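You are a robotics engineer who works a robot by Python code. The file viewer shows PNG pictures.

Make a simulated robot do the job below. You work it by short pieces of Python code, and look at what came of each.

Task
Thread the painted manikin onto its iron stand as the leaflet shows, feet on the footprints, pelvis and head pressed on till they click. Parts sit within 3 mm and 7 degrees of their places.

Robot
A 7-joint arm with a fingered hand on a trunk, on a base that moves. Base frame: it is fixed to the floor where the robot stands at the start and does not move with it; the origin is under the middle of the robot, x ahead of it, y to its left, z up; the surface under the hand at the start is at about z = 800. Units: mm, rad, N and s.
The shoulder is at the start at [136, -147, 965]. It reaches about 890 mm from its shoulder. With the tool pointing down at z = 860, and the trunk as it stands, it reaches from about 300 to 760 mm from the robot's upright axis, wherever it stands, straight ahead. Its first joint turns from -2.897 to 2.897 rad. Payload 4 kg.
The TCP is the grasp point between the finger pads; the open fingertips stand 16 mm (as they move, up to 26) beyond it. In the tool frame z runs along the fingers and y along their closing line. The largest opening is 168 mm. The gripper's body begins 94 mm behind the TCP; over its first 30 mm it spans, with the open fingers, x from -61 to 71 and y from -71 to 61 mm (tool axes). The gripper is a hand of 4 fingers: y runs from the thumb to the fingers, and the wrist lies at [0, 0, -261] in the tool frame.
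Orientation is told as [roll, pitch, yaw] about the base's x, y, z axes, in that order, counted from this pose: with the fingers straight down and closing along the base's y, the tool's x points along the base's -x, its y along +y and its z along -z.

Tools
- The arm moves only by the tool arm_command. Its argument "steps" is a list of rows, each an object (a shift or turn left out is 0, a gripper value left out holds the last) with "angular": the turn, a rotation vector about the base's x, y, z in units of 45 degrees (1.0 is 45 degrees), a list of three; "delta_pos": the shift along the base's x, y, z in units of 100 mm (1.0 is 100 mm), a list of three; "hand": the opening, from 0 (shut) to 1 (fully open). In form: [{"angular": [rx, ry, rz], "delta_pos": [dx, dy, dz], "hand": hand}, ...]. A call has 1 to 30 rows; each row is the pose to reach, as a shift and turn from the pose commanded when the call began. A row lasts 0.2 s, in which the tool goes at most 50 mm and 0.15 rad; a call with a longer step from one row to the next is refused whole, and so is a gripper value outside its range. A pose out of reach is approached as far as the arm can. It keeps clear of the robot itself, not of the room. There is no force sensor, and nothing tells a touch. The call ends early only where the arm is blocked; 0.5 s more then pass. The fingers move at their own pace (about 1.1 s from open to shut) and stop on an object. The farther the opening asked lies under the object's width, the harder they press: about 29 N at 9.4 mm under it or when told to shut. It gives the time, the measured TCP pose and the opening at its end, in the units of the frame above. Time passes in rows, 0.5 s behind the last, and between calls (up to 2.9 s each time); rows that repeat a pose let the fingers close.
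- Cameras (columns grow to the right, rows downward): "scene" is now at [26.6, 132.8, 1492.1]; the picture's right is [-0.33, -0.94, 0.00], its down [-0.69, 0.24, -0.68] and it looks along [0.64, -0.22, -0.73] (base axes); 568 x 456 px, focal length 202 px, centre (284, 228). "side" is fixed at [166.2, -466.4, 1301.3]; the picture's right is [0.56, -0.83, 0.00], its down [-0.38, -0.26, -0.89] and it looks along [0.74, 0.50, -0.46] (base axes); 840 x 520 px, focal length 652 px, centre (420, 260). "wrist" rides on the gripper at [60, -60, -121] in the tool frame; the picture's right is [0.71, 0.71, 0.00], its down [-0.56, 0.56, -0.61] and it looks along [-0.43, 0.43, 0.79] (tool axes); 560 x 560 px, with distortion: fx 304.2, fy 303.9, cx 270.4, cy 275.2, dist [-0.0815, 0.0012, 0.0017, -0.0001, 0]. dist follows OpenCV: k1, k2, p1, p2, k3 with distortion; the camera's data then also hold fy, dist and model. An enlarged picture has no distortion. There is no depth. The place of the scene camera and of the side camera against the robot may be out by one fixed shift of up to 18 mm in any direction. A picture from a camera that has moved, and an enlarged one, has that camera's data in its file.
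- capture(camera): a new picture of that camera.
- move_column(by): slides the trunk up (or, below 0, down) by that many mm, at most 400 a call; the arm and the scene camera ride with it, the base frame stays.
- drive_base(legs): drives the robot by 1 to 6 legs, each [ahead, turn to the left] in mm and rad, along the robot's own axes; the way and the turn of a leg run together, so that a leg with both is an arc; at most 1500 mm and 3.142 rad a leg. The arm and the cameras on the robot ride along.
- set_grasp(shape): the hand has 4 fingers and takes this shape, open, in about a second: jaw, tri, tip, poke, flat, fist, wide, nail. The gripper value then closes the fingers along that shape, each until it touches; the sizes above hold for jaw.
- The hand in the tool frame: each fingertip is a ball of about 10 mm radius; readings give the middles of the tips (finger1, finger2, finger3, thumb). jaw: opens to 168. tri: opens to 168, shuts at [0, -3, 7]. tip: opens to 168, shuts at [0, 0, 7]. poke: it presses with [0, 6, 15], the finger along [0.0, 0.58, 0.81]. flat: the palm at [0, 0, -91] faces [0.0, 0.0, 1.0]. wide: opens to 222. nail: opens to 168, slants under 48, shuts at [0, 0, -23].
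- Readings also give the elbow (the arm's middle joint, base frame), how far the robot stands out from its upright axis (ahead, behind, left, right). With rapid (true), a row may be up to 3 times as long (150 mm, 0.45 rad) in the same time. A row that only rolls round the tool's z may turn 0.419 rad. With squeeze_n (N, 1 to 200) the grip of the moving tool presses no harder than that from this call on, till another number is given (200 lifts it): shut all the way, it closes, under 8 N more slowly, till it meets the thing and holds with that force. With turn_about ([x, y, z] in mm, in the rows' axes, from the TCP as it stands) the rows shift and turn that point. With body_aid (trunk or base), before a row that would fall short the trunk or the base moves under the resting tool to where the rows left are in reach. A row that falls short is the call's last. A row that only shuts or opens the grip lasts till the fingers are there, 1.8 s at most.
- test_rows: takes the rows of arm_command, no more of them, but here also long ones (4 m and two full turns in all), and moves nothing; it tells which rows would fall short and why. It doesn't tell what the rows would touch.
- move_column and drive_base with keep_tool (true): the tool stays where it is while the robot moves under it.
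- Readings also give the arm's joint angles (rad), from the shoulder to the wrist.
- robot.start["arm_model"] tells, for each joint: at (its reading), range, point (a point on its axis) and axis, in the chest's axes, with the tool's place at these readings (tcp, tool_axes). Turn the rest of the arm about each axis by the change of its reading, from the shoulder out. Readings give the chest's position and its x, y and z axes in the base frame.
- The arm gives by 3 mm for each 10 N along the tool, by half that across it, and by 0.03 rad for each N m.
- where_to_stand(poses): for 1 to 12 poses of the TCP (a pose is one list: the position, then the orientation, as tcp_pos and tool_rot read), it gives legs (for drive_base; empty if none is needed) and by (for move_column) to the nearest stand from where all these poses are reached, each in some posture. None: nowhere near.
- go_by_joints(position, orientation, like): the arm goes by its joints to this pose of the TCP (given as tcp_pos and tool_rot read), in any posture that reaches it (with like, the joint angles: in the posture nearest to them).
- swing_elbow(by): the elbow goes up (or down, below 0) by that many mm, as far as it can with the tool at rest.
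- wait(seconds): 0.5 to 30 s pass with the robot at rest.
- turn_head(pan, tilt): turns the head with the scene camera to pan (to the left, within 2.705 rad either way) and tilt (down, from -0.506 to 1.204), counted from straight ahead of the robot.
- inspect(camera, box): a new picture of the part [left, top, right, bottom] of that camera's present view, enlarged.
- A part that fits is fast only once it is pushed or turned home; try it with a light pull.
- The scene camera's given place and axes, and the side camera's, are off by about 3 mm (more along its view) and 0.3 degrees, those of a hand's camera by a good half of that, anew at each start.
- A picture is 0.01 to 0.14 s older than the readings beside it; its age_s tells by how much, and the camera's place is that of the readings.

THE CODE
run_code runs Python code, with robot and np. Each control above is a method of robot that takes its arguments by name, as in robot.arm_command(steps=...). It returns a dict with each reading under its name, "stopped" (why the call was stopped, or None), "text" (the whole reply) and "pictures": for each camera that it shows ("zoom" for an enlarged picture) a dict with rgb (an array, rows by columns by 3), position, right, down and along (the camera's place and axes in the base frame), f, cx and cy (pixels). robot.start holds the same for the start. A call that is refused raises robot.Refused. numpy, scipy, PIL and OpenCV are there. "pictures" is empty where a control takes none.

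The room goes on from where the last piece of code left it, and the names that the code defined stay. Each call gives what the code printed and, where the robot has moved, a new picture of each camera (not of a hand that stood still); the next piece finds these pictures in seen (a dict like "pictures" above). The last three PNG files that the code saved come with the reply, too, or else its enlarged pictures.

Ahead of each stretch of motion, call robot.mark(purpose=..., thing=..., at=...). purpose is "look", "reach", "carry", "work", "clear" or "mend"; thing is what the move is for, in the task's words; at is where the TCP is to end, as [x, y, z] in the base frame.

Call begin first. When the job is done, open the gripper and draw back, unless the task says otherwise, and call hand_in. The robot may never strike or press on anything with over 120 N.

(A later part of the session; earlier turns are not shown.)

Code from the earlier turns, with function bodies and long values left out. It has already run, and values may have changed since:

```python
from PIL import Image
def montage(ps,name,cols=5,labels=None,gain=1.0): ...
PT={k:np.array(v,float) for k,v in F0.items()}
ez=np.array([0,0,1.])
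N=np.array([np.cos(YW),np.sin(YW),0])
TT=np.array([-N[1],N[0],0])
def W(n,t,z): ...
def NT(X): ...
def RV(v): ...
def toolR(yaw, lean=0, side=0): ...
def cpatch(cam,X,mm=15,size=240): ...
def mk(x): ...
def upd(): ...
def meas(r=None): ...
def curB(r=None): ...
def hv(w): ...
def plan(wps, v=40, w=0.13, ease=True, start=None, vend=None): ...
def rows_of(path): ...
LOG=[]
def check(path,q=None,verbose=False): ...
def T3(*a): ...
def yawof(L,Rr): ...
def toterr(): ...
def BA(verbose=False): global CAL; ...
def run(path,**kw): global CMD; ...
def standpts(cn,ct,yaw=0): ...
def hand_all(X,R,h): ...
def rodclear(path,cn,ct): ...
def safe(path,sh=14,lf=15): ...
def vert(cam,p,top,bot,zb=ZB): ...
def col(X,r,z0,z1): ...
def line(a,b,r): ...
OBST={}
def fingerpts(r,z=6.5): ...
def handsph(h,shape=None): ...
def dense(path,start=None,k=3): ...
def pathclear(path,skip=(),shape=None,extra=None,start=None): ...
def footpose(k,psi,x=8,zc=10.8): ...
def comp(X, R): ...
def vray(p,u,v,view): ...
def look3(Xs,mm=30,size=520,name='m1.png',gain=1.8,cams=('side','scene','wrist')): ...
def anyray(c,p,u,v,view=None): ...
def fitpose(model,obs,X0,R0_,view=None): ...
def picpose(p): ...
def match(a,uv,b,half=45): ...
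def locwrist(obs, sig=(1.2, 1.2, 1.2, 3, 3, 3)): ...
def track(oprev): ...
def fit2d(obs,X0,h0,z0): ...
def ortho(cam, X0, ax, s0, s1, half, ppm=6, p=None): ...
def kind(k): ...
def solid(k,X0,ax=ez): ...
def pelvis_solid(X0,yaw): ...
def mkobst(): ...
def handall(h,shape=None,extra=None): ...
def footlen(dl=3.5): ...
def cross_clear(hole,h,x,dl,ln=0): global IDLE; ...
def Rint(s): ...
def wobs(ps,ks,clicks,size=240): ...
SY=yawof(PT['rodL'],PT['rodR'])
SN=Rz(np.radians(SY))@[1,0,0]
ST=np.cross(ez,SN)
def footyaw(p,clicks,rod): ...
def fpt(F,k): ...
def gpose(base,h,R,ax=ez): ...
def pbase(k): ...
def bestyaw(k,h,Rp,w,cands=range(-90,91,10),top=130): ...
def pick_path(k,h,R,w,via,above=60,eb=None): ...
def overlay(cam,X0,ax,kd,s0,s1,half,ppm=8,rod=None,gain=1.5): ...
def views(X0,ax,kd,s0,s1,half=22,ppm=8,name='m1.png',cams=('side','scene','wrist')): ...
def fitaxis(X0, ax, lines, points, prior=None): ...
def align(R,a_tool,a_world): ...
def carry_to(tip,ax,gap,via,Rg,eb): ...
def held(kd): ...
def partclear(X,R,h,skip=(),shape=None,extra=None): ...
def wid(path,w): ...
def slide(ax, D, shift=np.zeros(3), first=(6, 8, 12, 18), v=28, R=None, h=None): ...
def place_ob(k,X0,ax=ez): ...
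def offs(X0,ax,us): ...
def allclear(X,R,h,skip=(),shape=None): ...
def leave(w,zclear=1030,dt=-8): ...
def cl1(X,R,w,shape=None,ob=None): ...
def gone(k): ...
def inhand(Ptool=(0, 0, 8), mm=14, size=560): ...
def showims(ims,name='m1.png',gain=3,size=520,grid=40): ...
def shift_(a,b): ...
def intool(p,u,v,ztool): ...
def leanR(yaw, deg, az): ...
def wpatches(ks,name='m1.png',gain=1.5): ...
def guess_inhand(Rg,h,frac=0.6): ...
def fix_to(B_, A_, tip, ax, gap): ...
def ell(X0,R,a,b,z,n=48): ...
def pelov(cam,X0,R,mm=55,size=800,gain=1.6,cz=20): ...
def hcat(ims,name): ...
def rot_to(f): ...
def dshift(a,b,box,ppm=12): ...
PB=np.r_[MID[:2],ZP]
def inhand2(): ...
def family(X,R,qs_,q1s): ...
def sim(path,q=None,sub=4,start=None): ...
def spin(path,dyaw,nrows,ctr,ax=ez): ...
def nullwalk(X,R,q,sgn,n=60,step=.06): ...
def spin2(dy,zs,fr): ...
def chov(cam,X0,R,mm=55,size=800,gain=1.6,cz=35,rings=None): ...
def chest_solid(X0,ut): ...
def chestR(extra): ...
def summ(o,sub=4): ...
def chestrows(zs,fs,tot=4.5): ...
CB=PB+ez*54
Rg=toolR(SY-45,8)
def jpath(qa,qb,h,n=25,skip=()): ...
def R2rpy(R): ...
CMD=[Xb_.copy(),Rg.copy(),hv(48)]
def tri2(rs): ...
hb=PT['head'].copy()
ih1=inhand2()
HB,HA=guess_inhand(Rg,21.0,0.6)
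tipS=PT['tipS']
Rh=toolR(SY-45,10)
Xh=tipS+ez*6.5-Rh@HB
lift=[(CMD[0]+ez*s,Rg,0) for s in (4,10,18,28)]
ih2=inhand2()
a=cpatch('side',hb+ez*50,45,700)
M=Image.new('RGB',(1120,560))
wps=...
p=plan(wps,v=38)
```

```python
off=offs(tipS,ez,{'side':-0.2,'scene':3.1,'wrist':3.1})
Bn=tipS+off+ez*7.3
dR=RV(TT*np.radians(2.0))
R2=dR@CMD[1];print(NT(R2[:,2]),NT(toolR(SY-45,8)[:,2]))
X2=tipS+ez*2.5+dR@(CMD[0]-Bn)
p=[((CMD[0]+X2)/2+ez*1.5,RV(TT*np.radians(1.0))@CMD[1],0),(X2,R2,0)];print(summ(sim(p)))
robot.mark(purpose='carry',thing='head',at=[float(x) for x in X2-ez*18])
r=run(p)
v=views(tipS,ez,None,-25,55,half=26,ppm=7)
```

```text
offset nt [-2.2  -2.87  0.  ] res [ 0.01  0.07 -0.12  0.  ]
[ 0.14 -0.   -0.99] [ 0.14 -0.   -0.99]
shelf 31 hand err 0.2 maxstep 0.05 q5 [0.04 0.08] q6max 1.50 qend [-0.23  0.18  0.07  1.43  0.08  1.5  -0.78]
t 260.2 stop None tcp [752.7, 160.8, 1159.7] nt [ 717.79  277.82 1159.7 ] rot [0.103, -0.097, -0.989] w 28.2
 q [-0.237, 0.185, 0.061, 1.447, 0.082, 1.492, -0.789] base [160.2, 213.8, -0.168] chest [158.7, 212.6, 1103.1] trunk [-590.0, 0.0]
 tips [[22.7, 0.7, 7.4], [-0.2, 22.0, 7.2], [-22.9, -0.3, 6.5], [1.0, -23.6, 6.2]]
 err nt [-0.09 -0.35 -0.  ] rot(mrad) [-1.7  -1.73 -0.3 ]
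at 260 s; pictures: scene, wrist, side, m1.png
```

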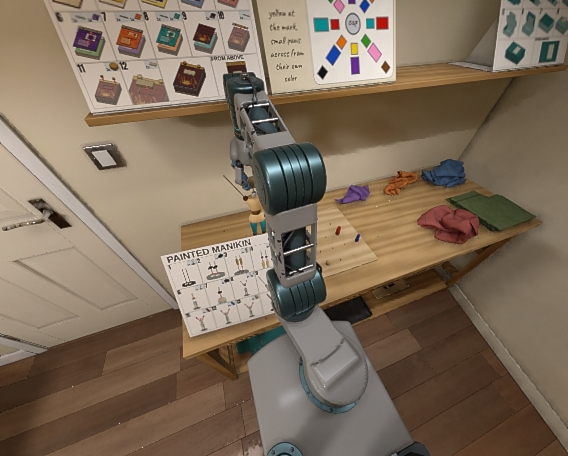

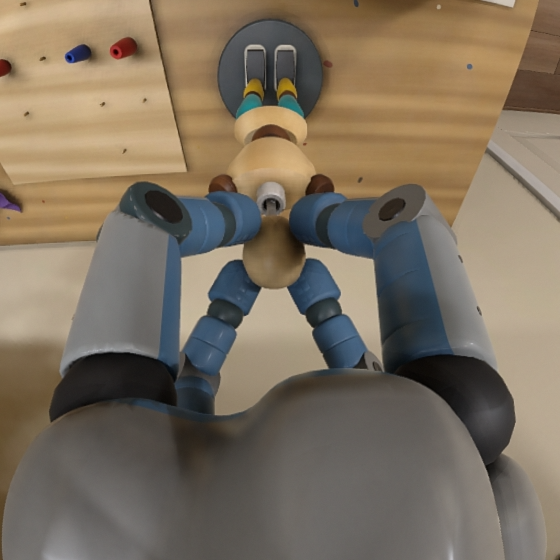

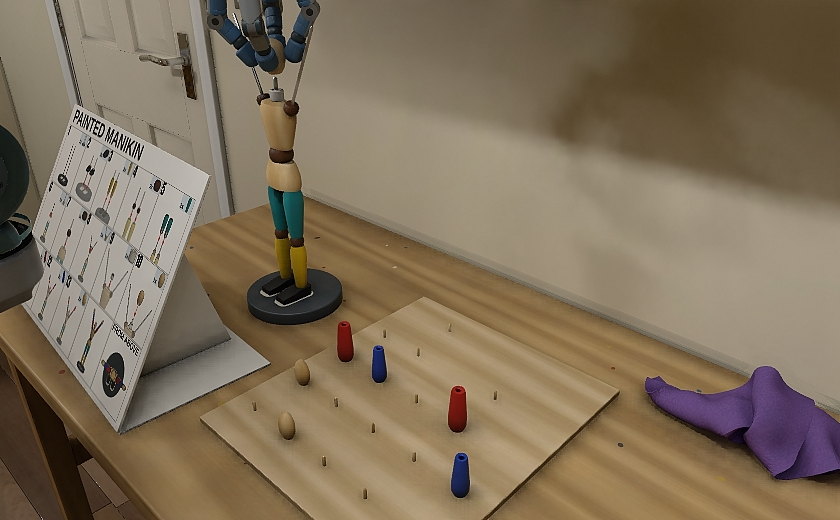

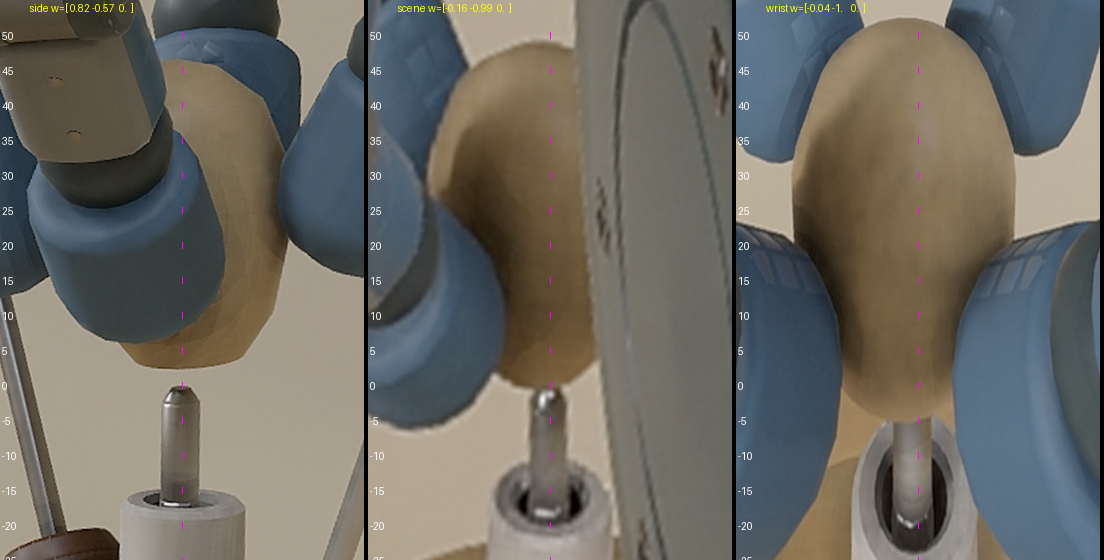

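```python
sh=W(-1.5,-0.8,0)-W(0,0,0)
p=[(CMD[0]+sh-ez*s,CMD[1],0) for s in (1,4,8,12,16,18)]
print(summ(sim(p)))
r=run(p)
v=views(tipS,ez,None,-35,45,half=26,ppm=7)
```

```text
shelf 31 hand err 0.1 maxstep 0.02 q5 [0.04 0.08] q6max 1.50 qend [-0.22  0.17  0.05  1.52  0.04  1.43 -0.75]
t 261.8 stop None tcp [751.4, 160.2, 1141.7] nt [ 716.61  277.02 1141.7 ] rot [0.103, -0.098, -0.989] w 28.1
 q [-0.223, 0.175, 0.04, 1.534, 0.044, 1.426, -0.754] base [160.2, 213.8, -0.168] chest [158.8, 212.6, 1103.1] trunk [-590.0, 0.0]
 tips [[22.7, 0.7, 7.4], [-0.2, 22.0, 7.2], [-22.9, -0.3, 6.5], [1.0, -23.6, 6.2]]
 err nt [ 0.22 -0.34 -0.  ] rot(mrad) [-2.44 -2.41 -0.3 ]
at 262 s; pictures: scene, wrist, side, m1.png
```

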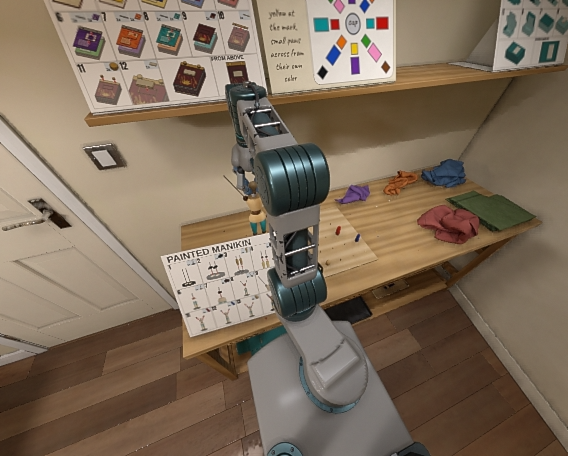

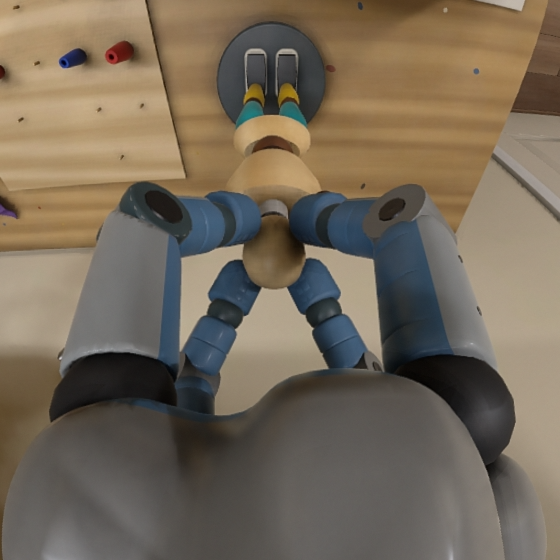

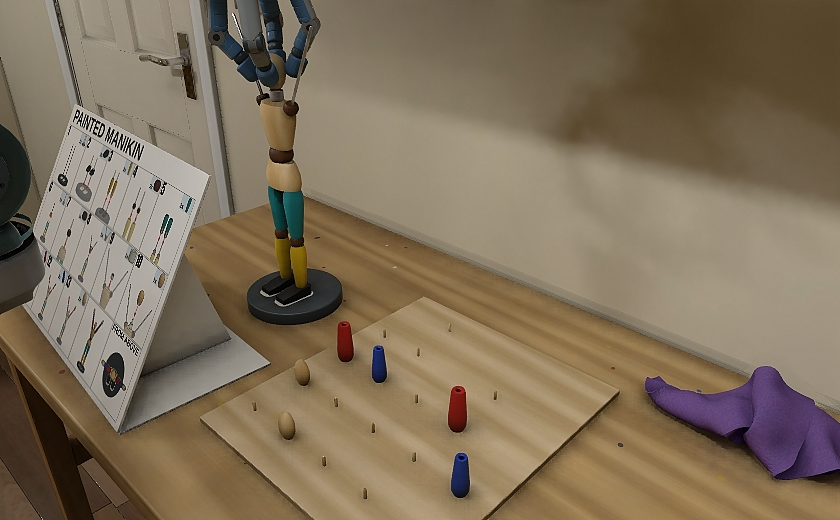

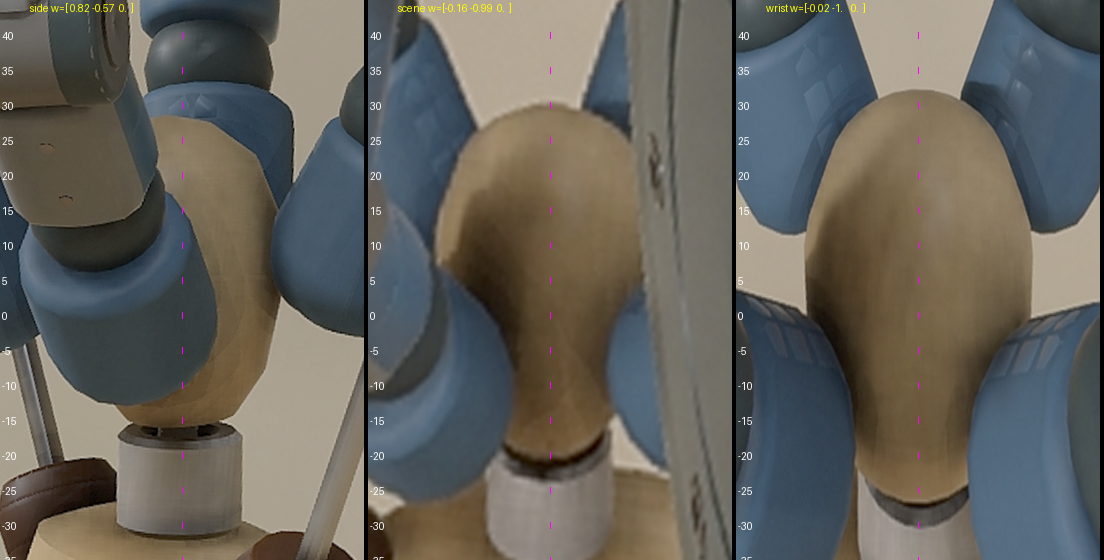

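```python
Bn=tipS-ez*13.7
dR=RV(TT*np.radians(2.0));R3=dR@CMD[1]
X3=Bn+N*0.4+dR@(CMD[0]-Bn)
XN=X3-ez*3.3   # neutral seat
ho0,_=ortho('side',tipS,ez,-160,45,40,6)
p=[((CMD[0]+X3)/2-ez*0.7,RV(TT*np.radians(1.0))@CMD[1],0),(X3-ez*1.5,R3,0)]+[(XN-ez*s,R3,0) for s in (0,2,4,6,6)]
print(summ(sim(p)))
robot.mark(purpose='work',thing='head',at=[float(x) for x in p[-1][0]])
r=run(p,squeeze_n=18)
ho1,_=ortho('side',tipS,ez,-160,45,40,6)
v=views(tipS,ez,None,-35,45,half=26,ppm=7)
```

```text
shelf 27 brk err 0.1 maxstep 0.04 q5 [0.03 0.04] q6max 1.47 qend [-0.22  0.17  0.08  1.51  0.03  1.45 -0.74]
t 263.6 stop None tcp [752.9, 159.6, 1138.3] nt [ 718.18  276.67 1138.3 ] rot [0.078, -0.076, -0.988] w 28.3
 q [-0.227, 0.175, 0.08, 1.501, 0.066, 1.45, -0.773] base [160.2, 213.8, -0.168] chest [158.2, 211.9, 1104.3] trunk [-590.0, 0.0]
 tips [[20.3, 0.8, 4.5], [0.0, 18.8, 6.4], [-20.5, 0.0, 5.3], [0.1, -21.5, 4.8]]
 err nt [ 0.41 -0.7   5.85] rot(mrad) [-3.05 -4.09 -1.38]
at 264 s; pictures: scene, wrist, side, m1.png
```

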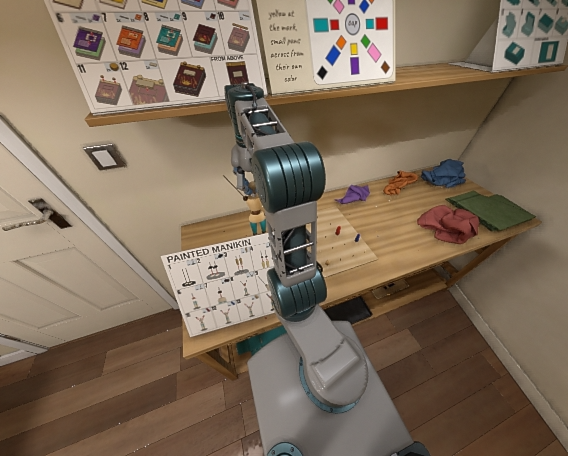

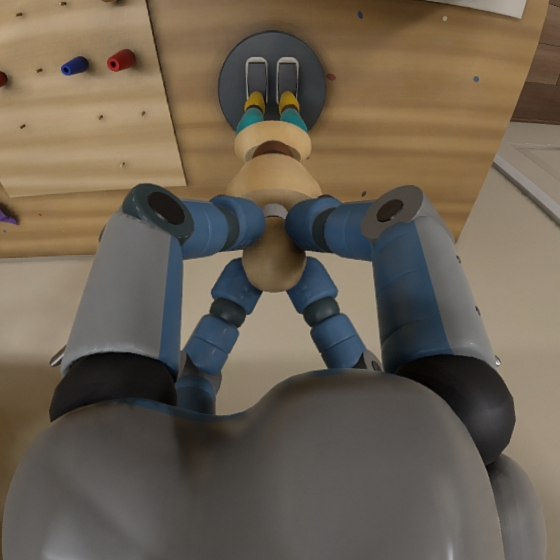

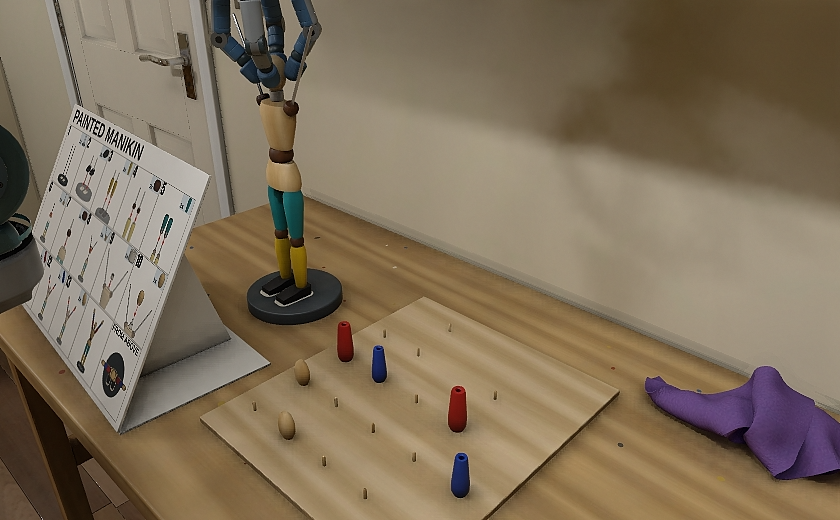

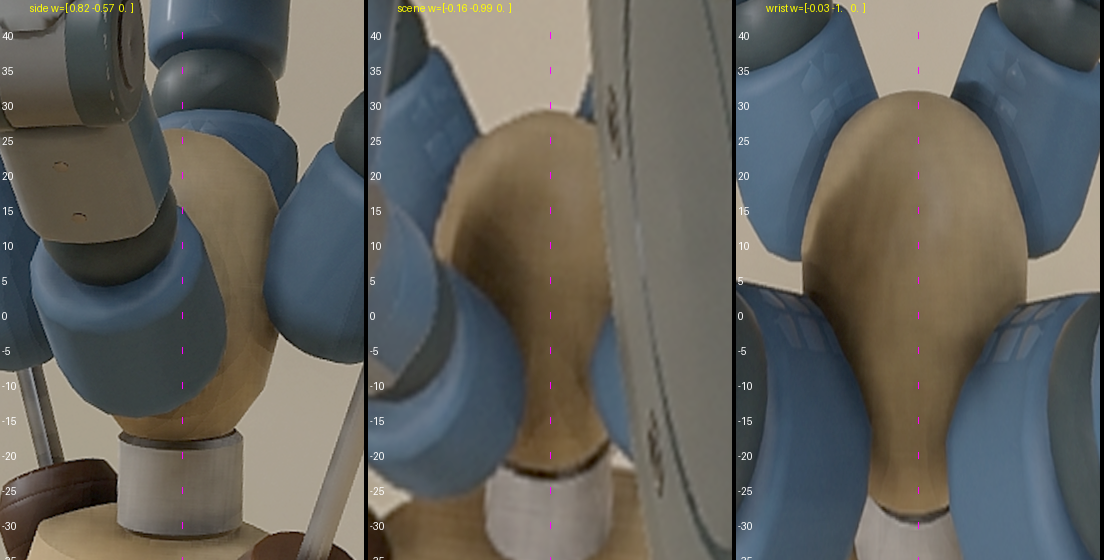

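```python
p=[(XN+ez*s,R3,0) for s in (-2,1.5,4.5,4.5)]
robot.mark(purpose='work',thing='head',at=[float(x) for x in p[-1][0]])
r=run(p)
ho2,_=ortho('side',tipS,ez,-160,45,40,6)
v=views(tipS,ez,None,-35,45,half=26,ppm=7)
M=Image.new('RGB',(3*480,1230))
for i,h_ in enumerate((ho0,ho1,ho2)): M.paste(Image.fromarray(np.clip(h_*1.4,0,255).astype(np.uint8)),(480*i,0))
M.save('m2.png')
```

```text
t 265.0 stop None tcp [754.0, 159.7, 1142.4] nt [ 719.25  276.94 1142.4 ] rot [0.076, -0.074, -0.987] w 28.9
 q [-0.229, 0.175, 0.087, 1.473, 0.082, 1.477, -0.785] base [160.2, 213.8, -0.168] chest [159.3, 211.9, 1105.6] trunk [-590.0, 0.0]
 tips [[21.0, -0.2, 5.7], [0.2, 20.0, 6.2], [-20.4, 0.6, 5.6], [0.1, -21.5, 4.8]]
 err nt [ 1.48 -0.43 -0.55] rot(mrad) [-2.93 -1.26 -0.53]
at 265 s; pictures: scene, wrist, side, m1.png, m2.png
```

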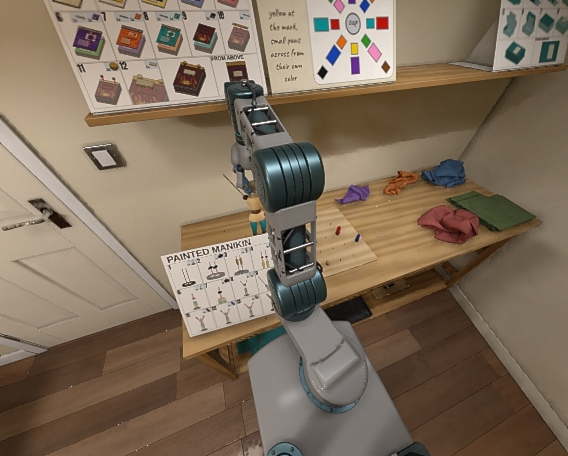

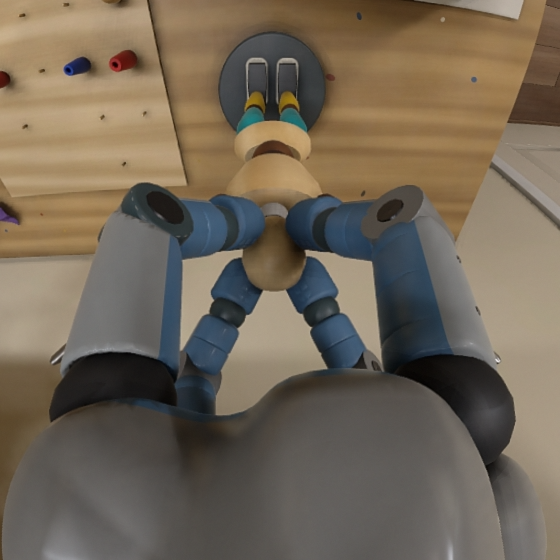

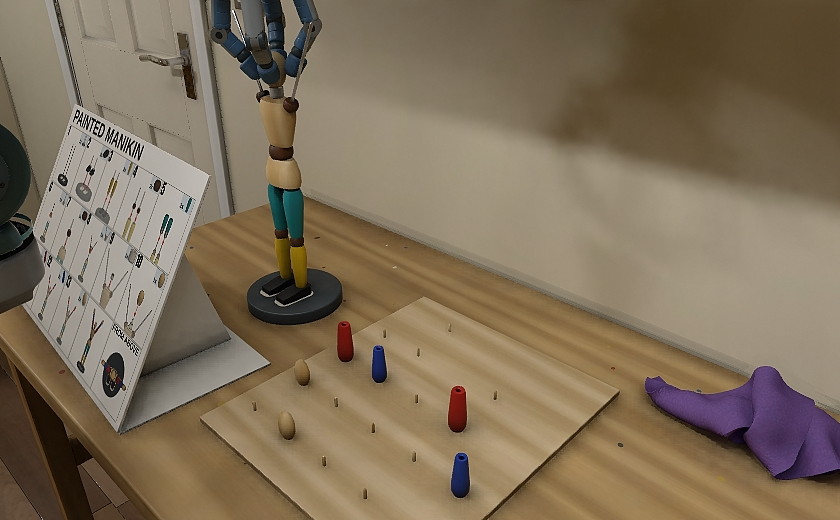

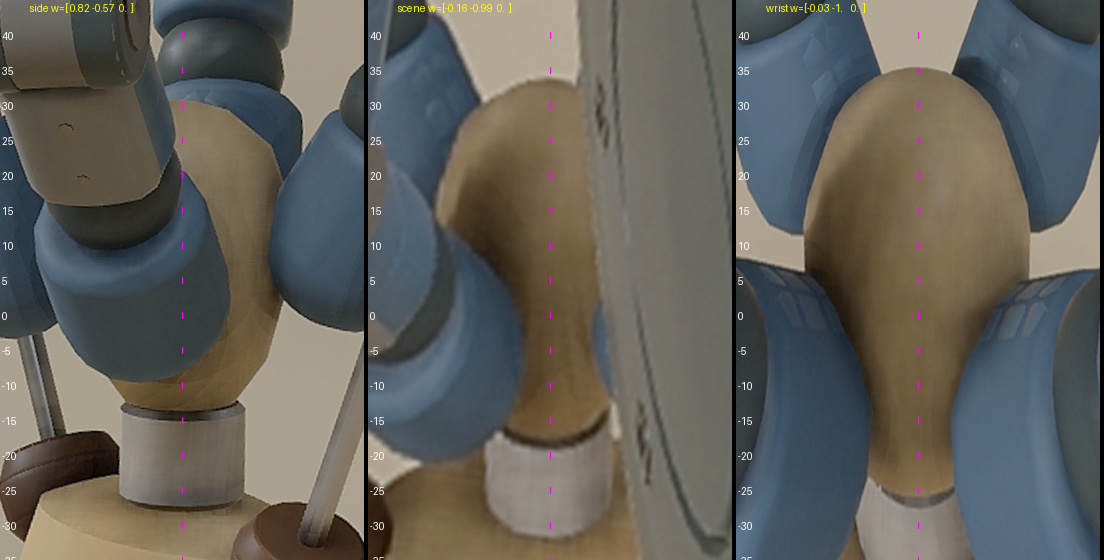

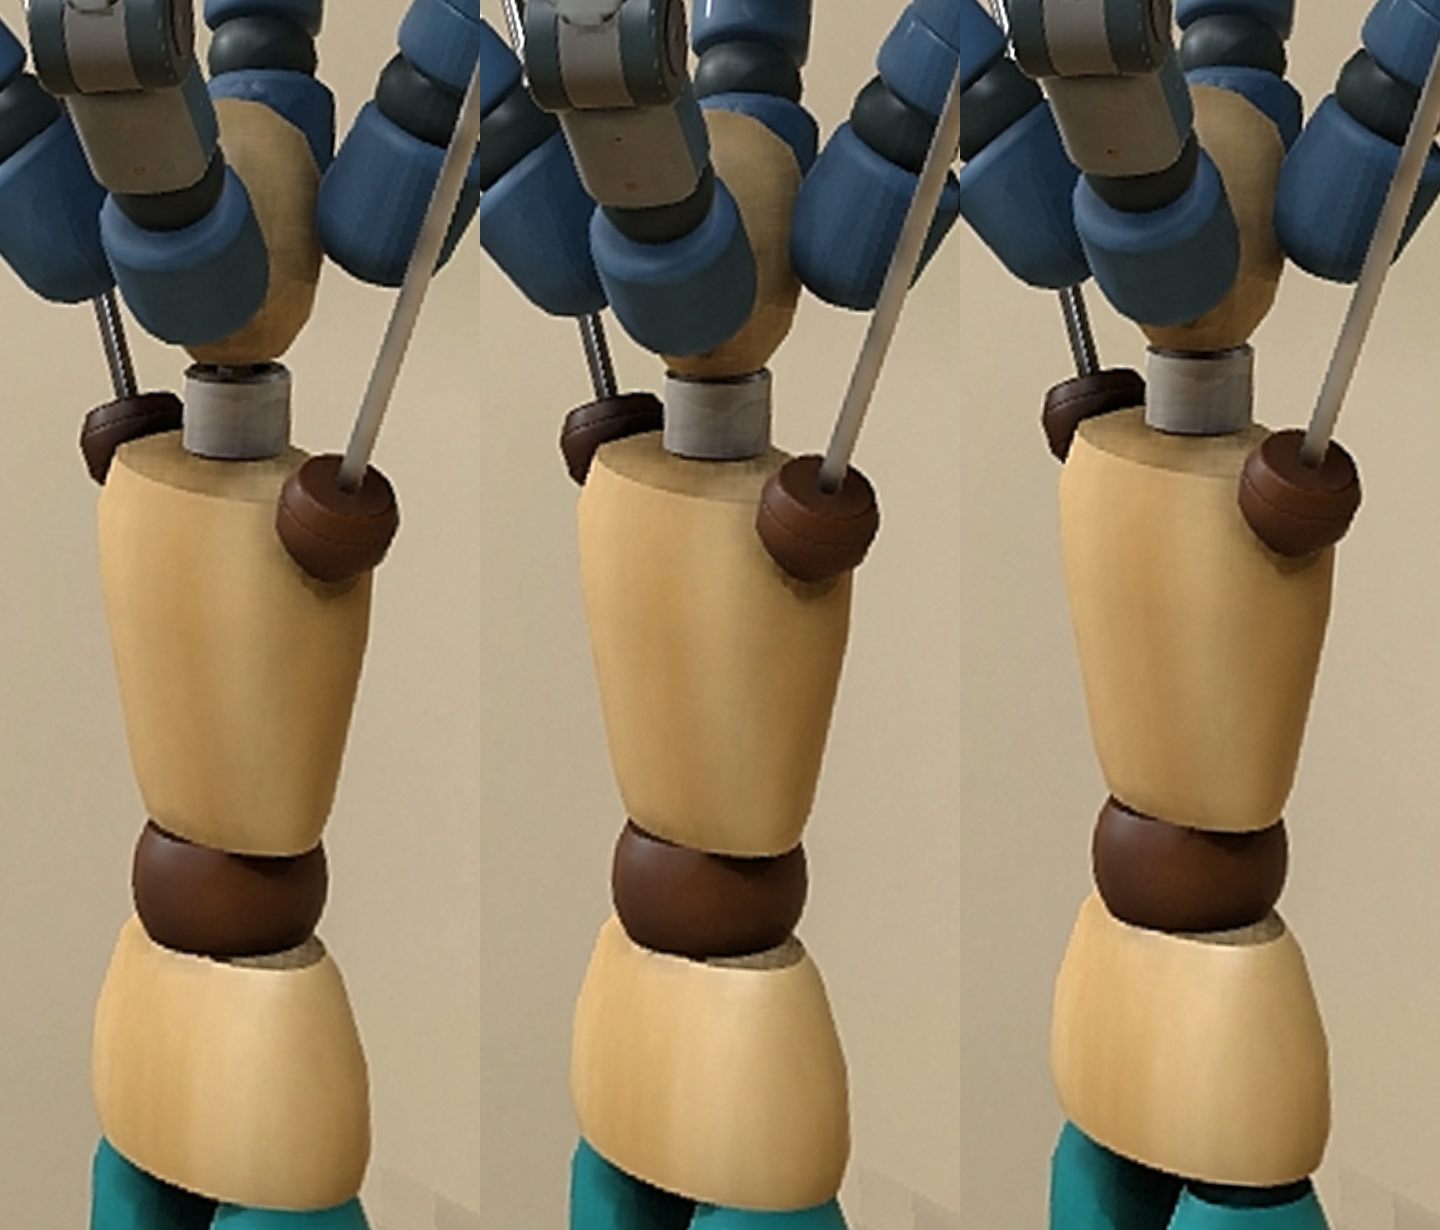

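```python
print({k_:np.round(NT(v_),1).tolist() for k_,v_ in PT.items() if k_.startswith('tip') or k_.startswith('pel')})
print(NT(PB),NT(CB))
for r_ in LOG:
    if 'time_s' in r_ and 184<r_['time_s']<216: print(r_['time_s'],np.round(NT(r_['tcp_pos']),1),r_['tool_rot'],r_['width'],r_['chest position'],r_['fingertips'][1],r_['fingertips'][3])
for nm,box in (('pelvis',(80,960,380,1100)),('waist',(120,800,350,960)),('shoulder',(270,440,400,590)),('neck',(180,360,300,470))):
    print(nm,dshift(ho0,ho1,box,6),dshift(ho1,ho2,box,6))
z=robot.inspect(camera='side',box=[245,150,335,260])['pictures']['zoom'];Image.fromarray(np.clip(z['rgb']*1.5,0,255).astype(np.uint8)).save('m1.png')
```

```text
{'pelvis': [559.5, -71.2, 837.0], 'tipS': [718.1, 275.3, 1127.2]}
[715.98 275.83 981.4 ] [ 715.98  275.83 1035.4 ]
184.3 [559.8 -69.7 873.8] [0.002, -0.137, -1.817] 3.3 [159.5, 212.3, 1106.3] [-1.0, 9.7, 6.1] [-0.1, -8.9, 6.2]
185.6 [560.3 -68.8 922. ] [0.002, -0.137, -1.817] 3.3 [159.7, 212.2, 1106.3] [-1.0, 9.7, 6.1] [-0.1, -8.9, 6.2]
189.8 [ 714.8  276.6 1074.1] [0.005, -0.142, -0.201] 3.3 [159.6, 212.4, 1106.3] [-1.0, 9.7, 6.1] [-0.1, -8.9, 6.2]
191.1 [ 713.8  274.8 1054.3] [0.005, -0.142, -0.201] 3.3 [159.6, 212.4, 1106.3] [-1.0, 9.7, 6.1] [-0.1, -8.9, 6.2]
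192.4 [ 714.9  274.4 1045.9] [0.003, -0.144, -0.199] 3.6 [159.1, 212.6, 1106.4] [-1.0, 9.7, 6.1] [-0.1, -8.9, 6.2]
193.2 [ 714.3  275.5 1047.8] [0.001, -0.135, -0.2] 3.3 [161.3, 212.2, 1106.7] [-1.0, 9.7, 6.1] [-0.1, -8.9, 6.2]
193.7 [ 713.2  275.4 1047.6] [0.0, -0.134, -0.197] 3.1 [161.4, 212.1, 1106.8] [-1.0, 9.7, 6.1] [-0.1, -8.9, 6.2]
195.3 [ 713.1  275.5 1047.7] [0.001, -0.136, -0.198] 44.5 [160.8, 212.0, 1106.9] [0.6, 31.1, 6.3] [-0.4, -30.6, 7.6]
197.9 [ 722.8   69.8 1095.6] [0.055, -0.105, -0.636] 98.9 [160.3, 211.4, 1106.7] [-0.1, 58.9, 6.1] [-0.2, -58.7, 7.0]
201.2 [ 758.8 -151.6  852.8] [0.082, -0.074, -0.987] 47.2 [159.7, 212.3, 1106.2] [0.0, 32.0, 5.6] [0.4, -32.3, 6.0]
202.4 [ 762.6 -154.7  828.1] [0.083, -0.074, -0.987] 42.8 [159.6, 212.5, 1106.2] [-0.6, 26.8, 6.5] [-0.2, -29.2, 5.0]
204.0 [ 762.8 -153.8  828.5] [0.082, -0.074, -0.989] 31.5 [159.2, 212.7, 1106.3] [-0.4, 21.3, 6.5] [-0.1, -25.1, 6.6]
205.4 [ 764.1 -153.5  868.1] [0.079, -0.066, -0.987] 31.1 [159.8, 212.4, 1106.2] [-0.4, 21.3, 6.5] [-0.1, -25.1, 6.6]
209.5 [ 715.3  275.4 1155.9] [0.078, -0.067, -0.989] 29.6 [159.4, 211.9, 1105.6] [-0.4, 21.3, 6.5] [-0.9, -24.8, 7.4]
215.1 [ 715.   278.4 1051.6] [0.079, -0.065, -0.988] 29.4 [158.9, 212.3, 1105.9] [-0.3, 22.2, 6.7] [-0.9, -24.8, 7.4]
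pelvis (-0.17, 0.0, 0.996) (0.17, 4.17, 0.991)
waist (0.0, -0.17, 0.997) (0.17, 4.17, 0.996)
shoulder (0.0, 0.0, 0.995) (0.33, 4.17, 0.996)
neck (0.17, -0.17, 0.945) (0.33, 4.17, 0.986)
at 265 s; pictures: m1.png
```

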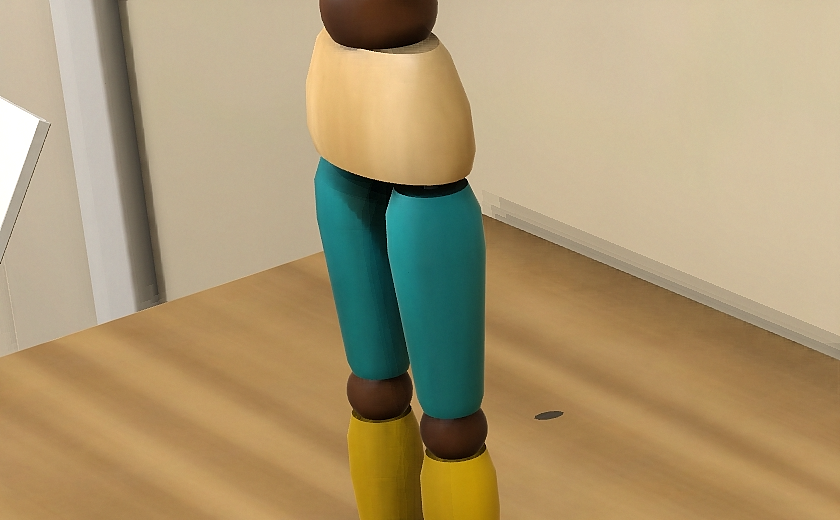

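```python
for k_ in ('rodL','rodR'): print(k_,NT(OBST[k_][np.argmax(OBST[k_][:,2]),:3]))
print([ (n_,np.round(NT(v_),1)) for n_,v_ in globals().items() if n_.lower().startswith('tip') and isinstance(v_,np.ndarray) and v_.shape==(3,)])
for up in (12,18,26):
    p=[(XN+ez*s,R3,0) for s in np.linspace(5,up,4)];print(up,summ(sim(p)))
for r_ in LOG:
    if 'time_s' in r_ and 189<r_['time_s']<196: print(r_['text'][:0],r_['time_s'],[kk for kk in r_.keys()][:0])
```

```text
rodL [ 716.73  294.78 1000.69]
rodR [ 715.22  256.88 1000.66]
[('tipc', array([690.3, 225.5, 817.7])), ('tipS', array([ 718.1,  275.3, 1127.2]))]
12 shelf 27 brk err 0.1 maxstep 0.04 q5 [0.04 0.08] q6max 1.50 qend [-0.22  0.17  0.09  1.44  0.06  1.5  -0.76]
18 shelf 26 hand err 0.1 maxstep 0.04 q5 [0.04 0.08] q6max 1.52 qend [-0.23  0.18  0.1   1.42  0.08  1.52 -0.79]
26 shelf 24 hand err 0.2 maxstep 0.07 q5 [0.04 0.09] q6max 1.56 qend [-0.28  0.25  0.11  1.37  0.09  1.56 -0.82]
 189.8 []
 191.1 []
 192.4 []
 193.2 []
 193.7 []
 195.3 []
at 265 s; pictures: none, as the robot has not moved
```

```python
XN2=XN-N*1.6+ez*0.3
p=[(XN+ez*9-N*.5,R3,0),(XN2+ez*14,R3,0),(XN2+ez*14,R3,0)]+[(XN2+ez*s,R3,0) for s in (9,4,0,-3,-6,-8,-8)]
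print(summ(sim(p)))
robot.mark(purpose='work',thing='pelvis',at=[float(x) for x in p[-1][0]])
r=run(p)
ho3,_=ortho('side',tipS,ez,-160,45,40,6)
def dsh(a,b):
    for nm,box in (('pelvis',(80,960,380,1100)),('waist',(120,800,350,960)),('shoulder',(270,440,400,590)),('neck',(180,360,300,470))): print(nm,dshift(a,b,box,6),end='; ')
    print()
dsh(ho1,ho3)
v=views(tipS,ez,None,-35,45,half=26,ppm=7)
```

```text
shelf 27 brk err 0.1 maxstep 0.03 q5 [0.03 0.08] q6max 1.51 qend [-0.22  0.17  0.07  1.53  0.03  1.43 -0.74]
t 267.5 stop None tcp [750.9, 159.3, 1138.2] nt [ 716.25  276.06 1138.2 ] rot [0.081, -0.074, -0.989] w 29.2
 q [-0.218, 0.173, 0.077, 1.504, 0.03, 1.45, -0.742] base [160.2, 213.8, -0.168] chest [159.8, 213.2, 1104.8] trunk [-590.0, 0.0]
 tips [[19.8, 0.0, 5.7], [-0.4, 19.1, 6.2], [-19.9, -0.3, 5.8], [0.1, -21.5, 4.8]]
 err nt [ 0.08 -1.31  7.45] rot(mrad) [ 0.44 -4.94 -2.16]
pelvis (0.0, -0.17, 0.993); waist (-0.17, -0.17, 0.997); shoulder (-0.5, -0.17, 0.994); neck (-0.83, -0.17, 0.983);
at 268 s; pictures: scene, wrist, side, m1.png
```

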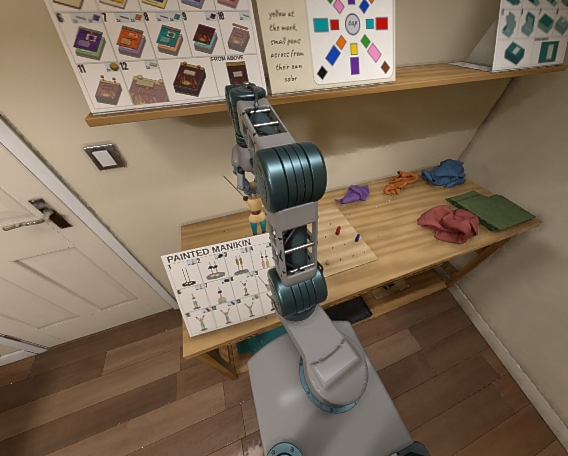

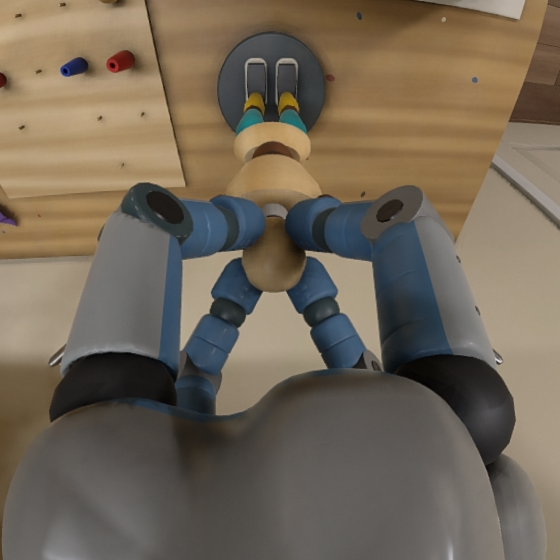

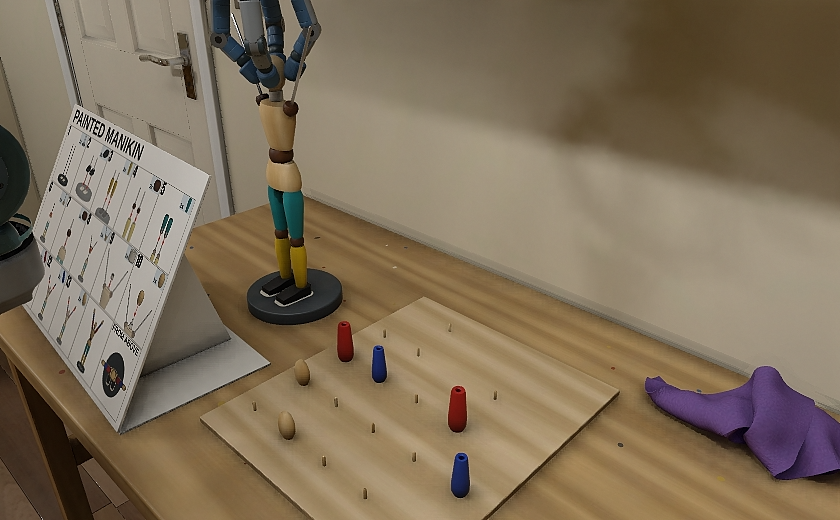

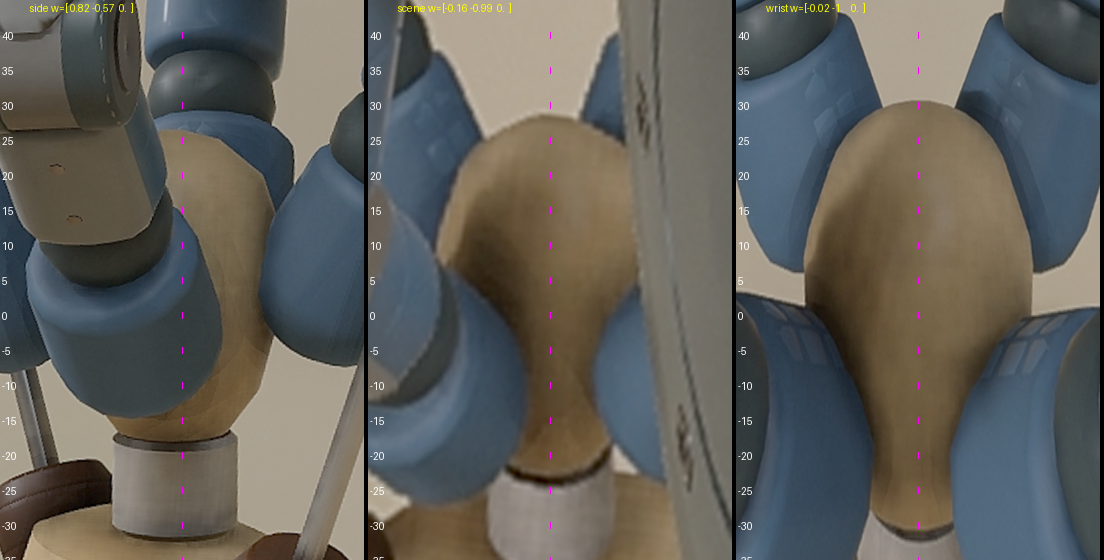

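```python
p=[(XN2+ez*s,R3,0) for s in (-4,-1,1,2,2)]
robot.mark(purpose='work',thing='pelvis',at=[float(x) for x in p[-1][0]])
r=run(p)
ho4,_=ortho('side',tipS,ez,-160,45,40,6)
dsh(ho3,ho4)
v=views(tipS,ez,None,-35,45,half=26,ppm=7)
```

```text
t 269.1 stop None tcp [749.8, 160.7, 1139.5] nt [ 714.95  277.26 1139.5 ] rot [0.075, -0.069, -0.988] w 28.4
 q [-0.222, 0.175, 0.079, 1.491, 0.042, 1.471, -0.752] base [160.2, 213.8, -0.168] chest [159.5, 212.8, 1105.7] trunk [-590.0, 0.0]
 tips [[19.8, 0.0, 5.7], [-0.4, 19.1, 6.2], [-19.9, -0.3, 5.8], [0.1, -21.5, 4.8]]
 err nt [-1.22 -0.1  -1.25] rot(mrad) [ 0.08  2.85 -1.59]
pelvis (-0.17, 2.17, 0.993); waist (-0.33, 2.17, 0.997); shoulder (-0.5, 2.17, 0.994); neck (-0.5, 2.17, 0.977);
at 269 s; pictures: scene, wrist, side, m1.png
```

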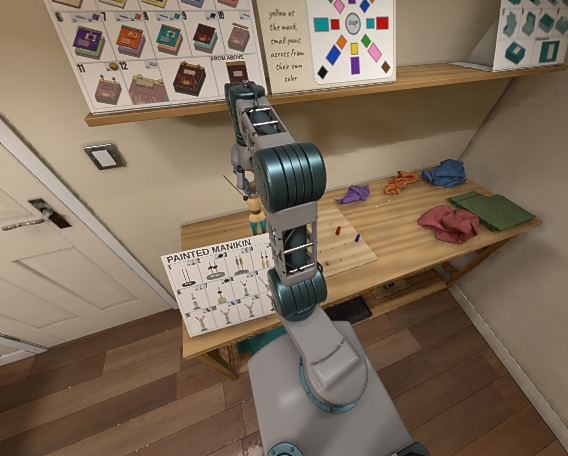

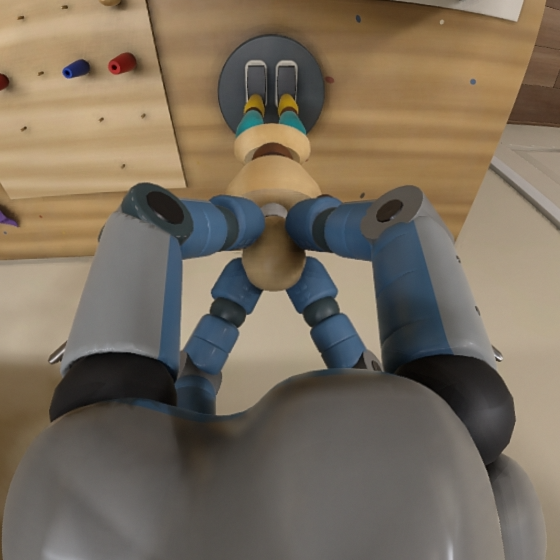

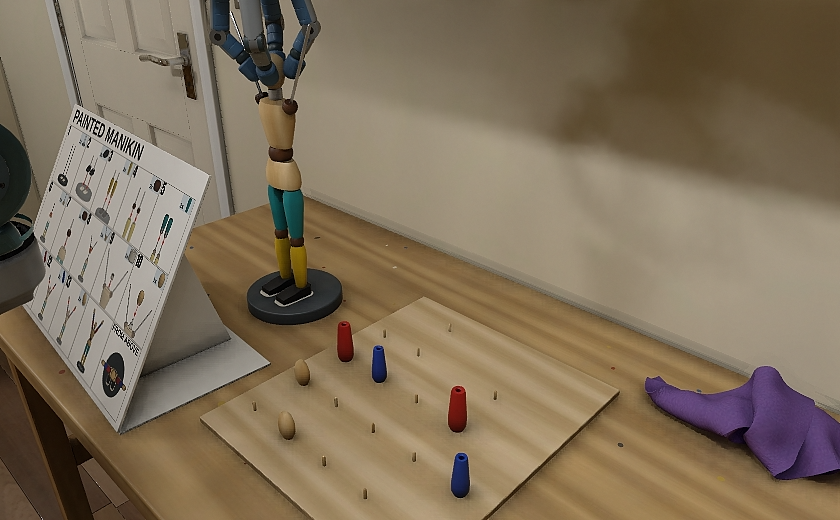

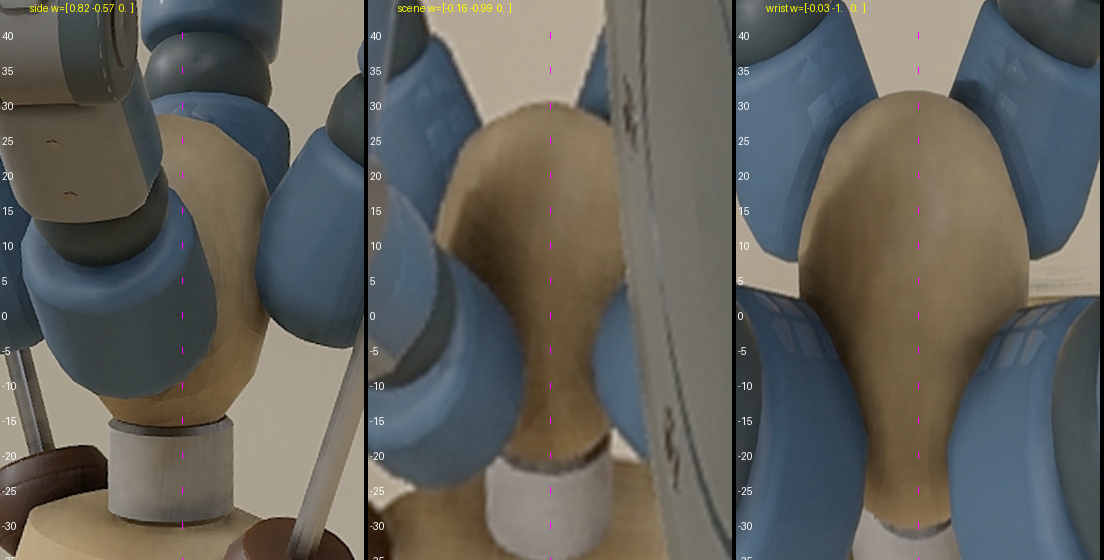

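```python
C0=XN2-ez*0.3+R3[:,2]*9
R4=RV(-TT*np.radians(6.0))@R3;print(NT(R4[:,2]))
X4=C0-R4[:,2]*9
Rm=RV(-TT*np.radians(3.0))@R3
p=[(XN2-ez*0.3,R3,0),(XN2-ez*0.3,R3,hv(37)),(C0-Rm[:,2]*9,Rm,hv(37)),(X4,R4,hv(37)),(X4,R4,hv(37))]
print(summ(sim(p+[(X4+ez*s,R4,0) for s in (10,20,32)])))
print(allclear(X4,R4,hv(37),skip=('head',)))
robot.mark(purpose='mend',thing='pelvis',at=[float(x) for x in X4])
r=run(p,squeeze_n=10)
ho5,_=ortho('side',tipS,ez,-160,45,40,6)
dsh(ho3,ho5)
v=views(tipS,ez,None,-35,45,half=26,ppm=7)
Image.fromarray(np.clip(robot.inspect(camera='wrist',box=[200,180,350,330])['pictures']['zoom']['rgb']*1.5,0,255).astype(np.uint8)).save('m2.png')
```

```text
[ 0.21 -0.   -0.98]
shelf 29 brk err 0.0 maxstep 0.07 q5 [0.02 0.05] q6max 1.47 qend [-0.23  0.19 -0.01  1.51  0.05  1.43 -0.76]
{'pelvisp': (11.2, 55), 'neckp': (13.3, 55)}
t 271.0 stop None tcp [750.1, 159.7, 1137.5] nt [ 715.4   276.32 1137.5 ] rot [0.155, -0.14, -0.996] w 36.8
 q [-0.223, 0.185, -0.031, 1.642, 0.017, 1.321, -0.737] base [160.2, 213.8, -0.168] chest [159.5, 212.8, 1105.7] trunk [-590.0, 0.0]
 tips [[27.1, 0.3, 8.0], [0.2, 27.1, 6.9], [-27.7, -0.5, 6.3], [-0.7, -28.0, 6.5]]
 err nt [ 0.16 -1.04 -0.8 ] rot(mrad) [ 1.23  0.95 -1.17]
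pelvis (-0.17, 0.0, 0.993); waist (0.0, 0.0, 0.997); shoulder (0.33, 0.0, 0.994); neck (0.17, 0.0, 0.852);
at 271 s; pictures: scene, wrist, side, m1.png, m2.png
```

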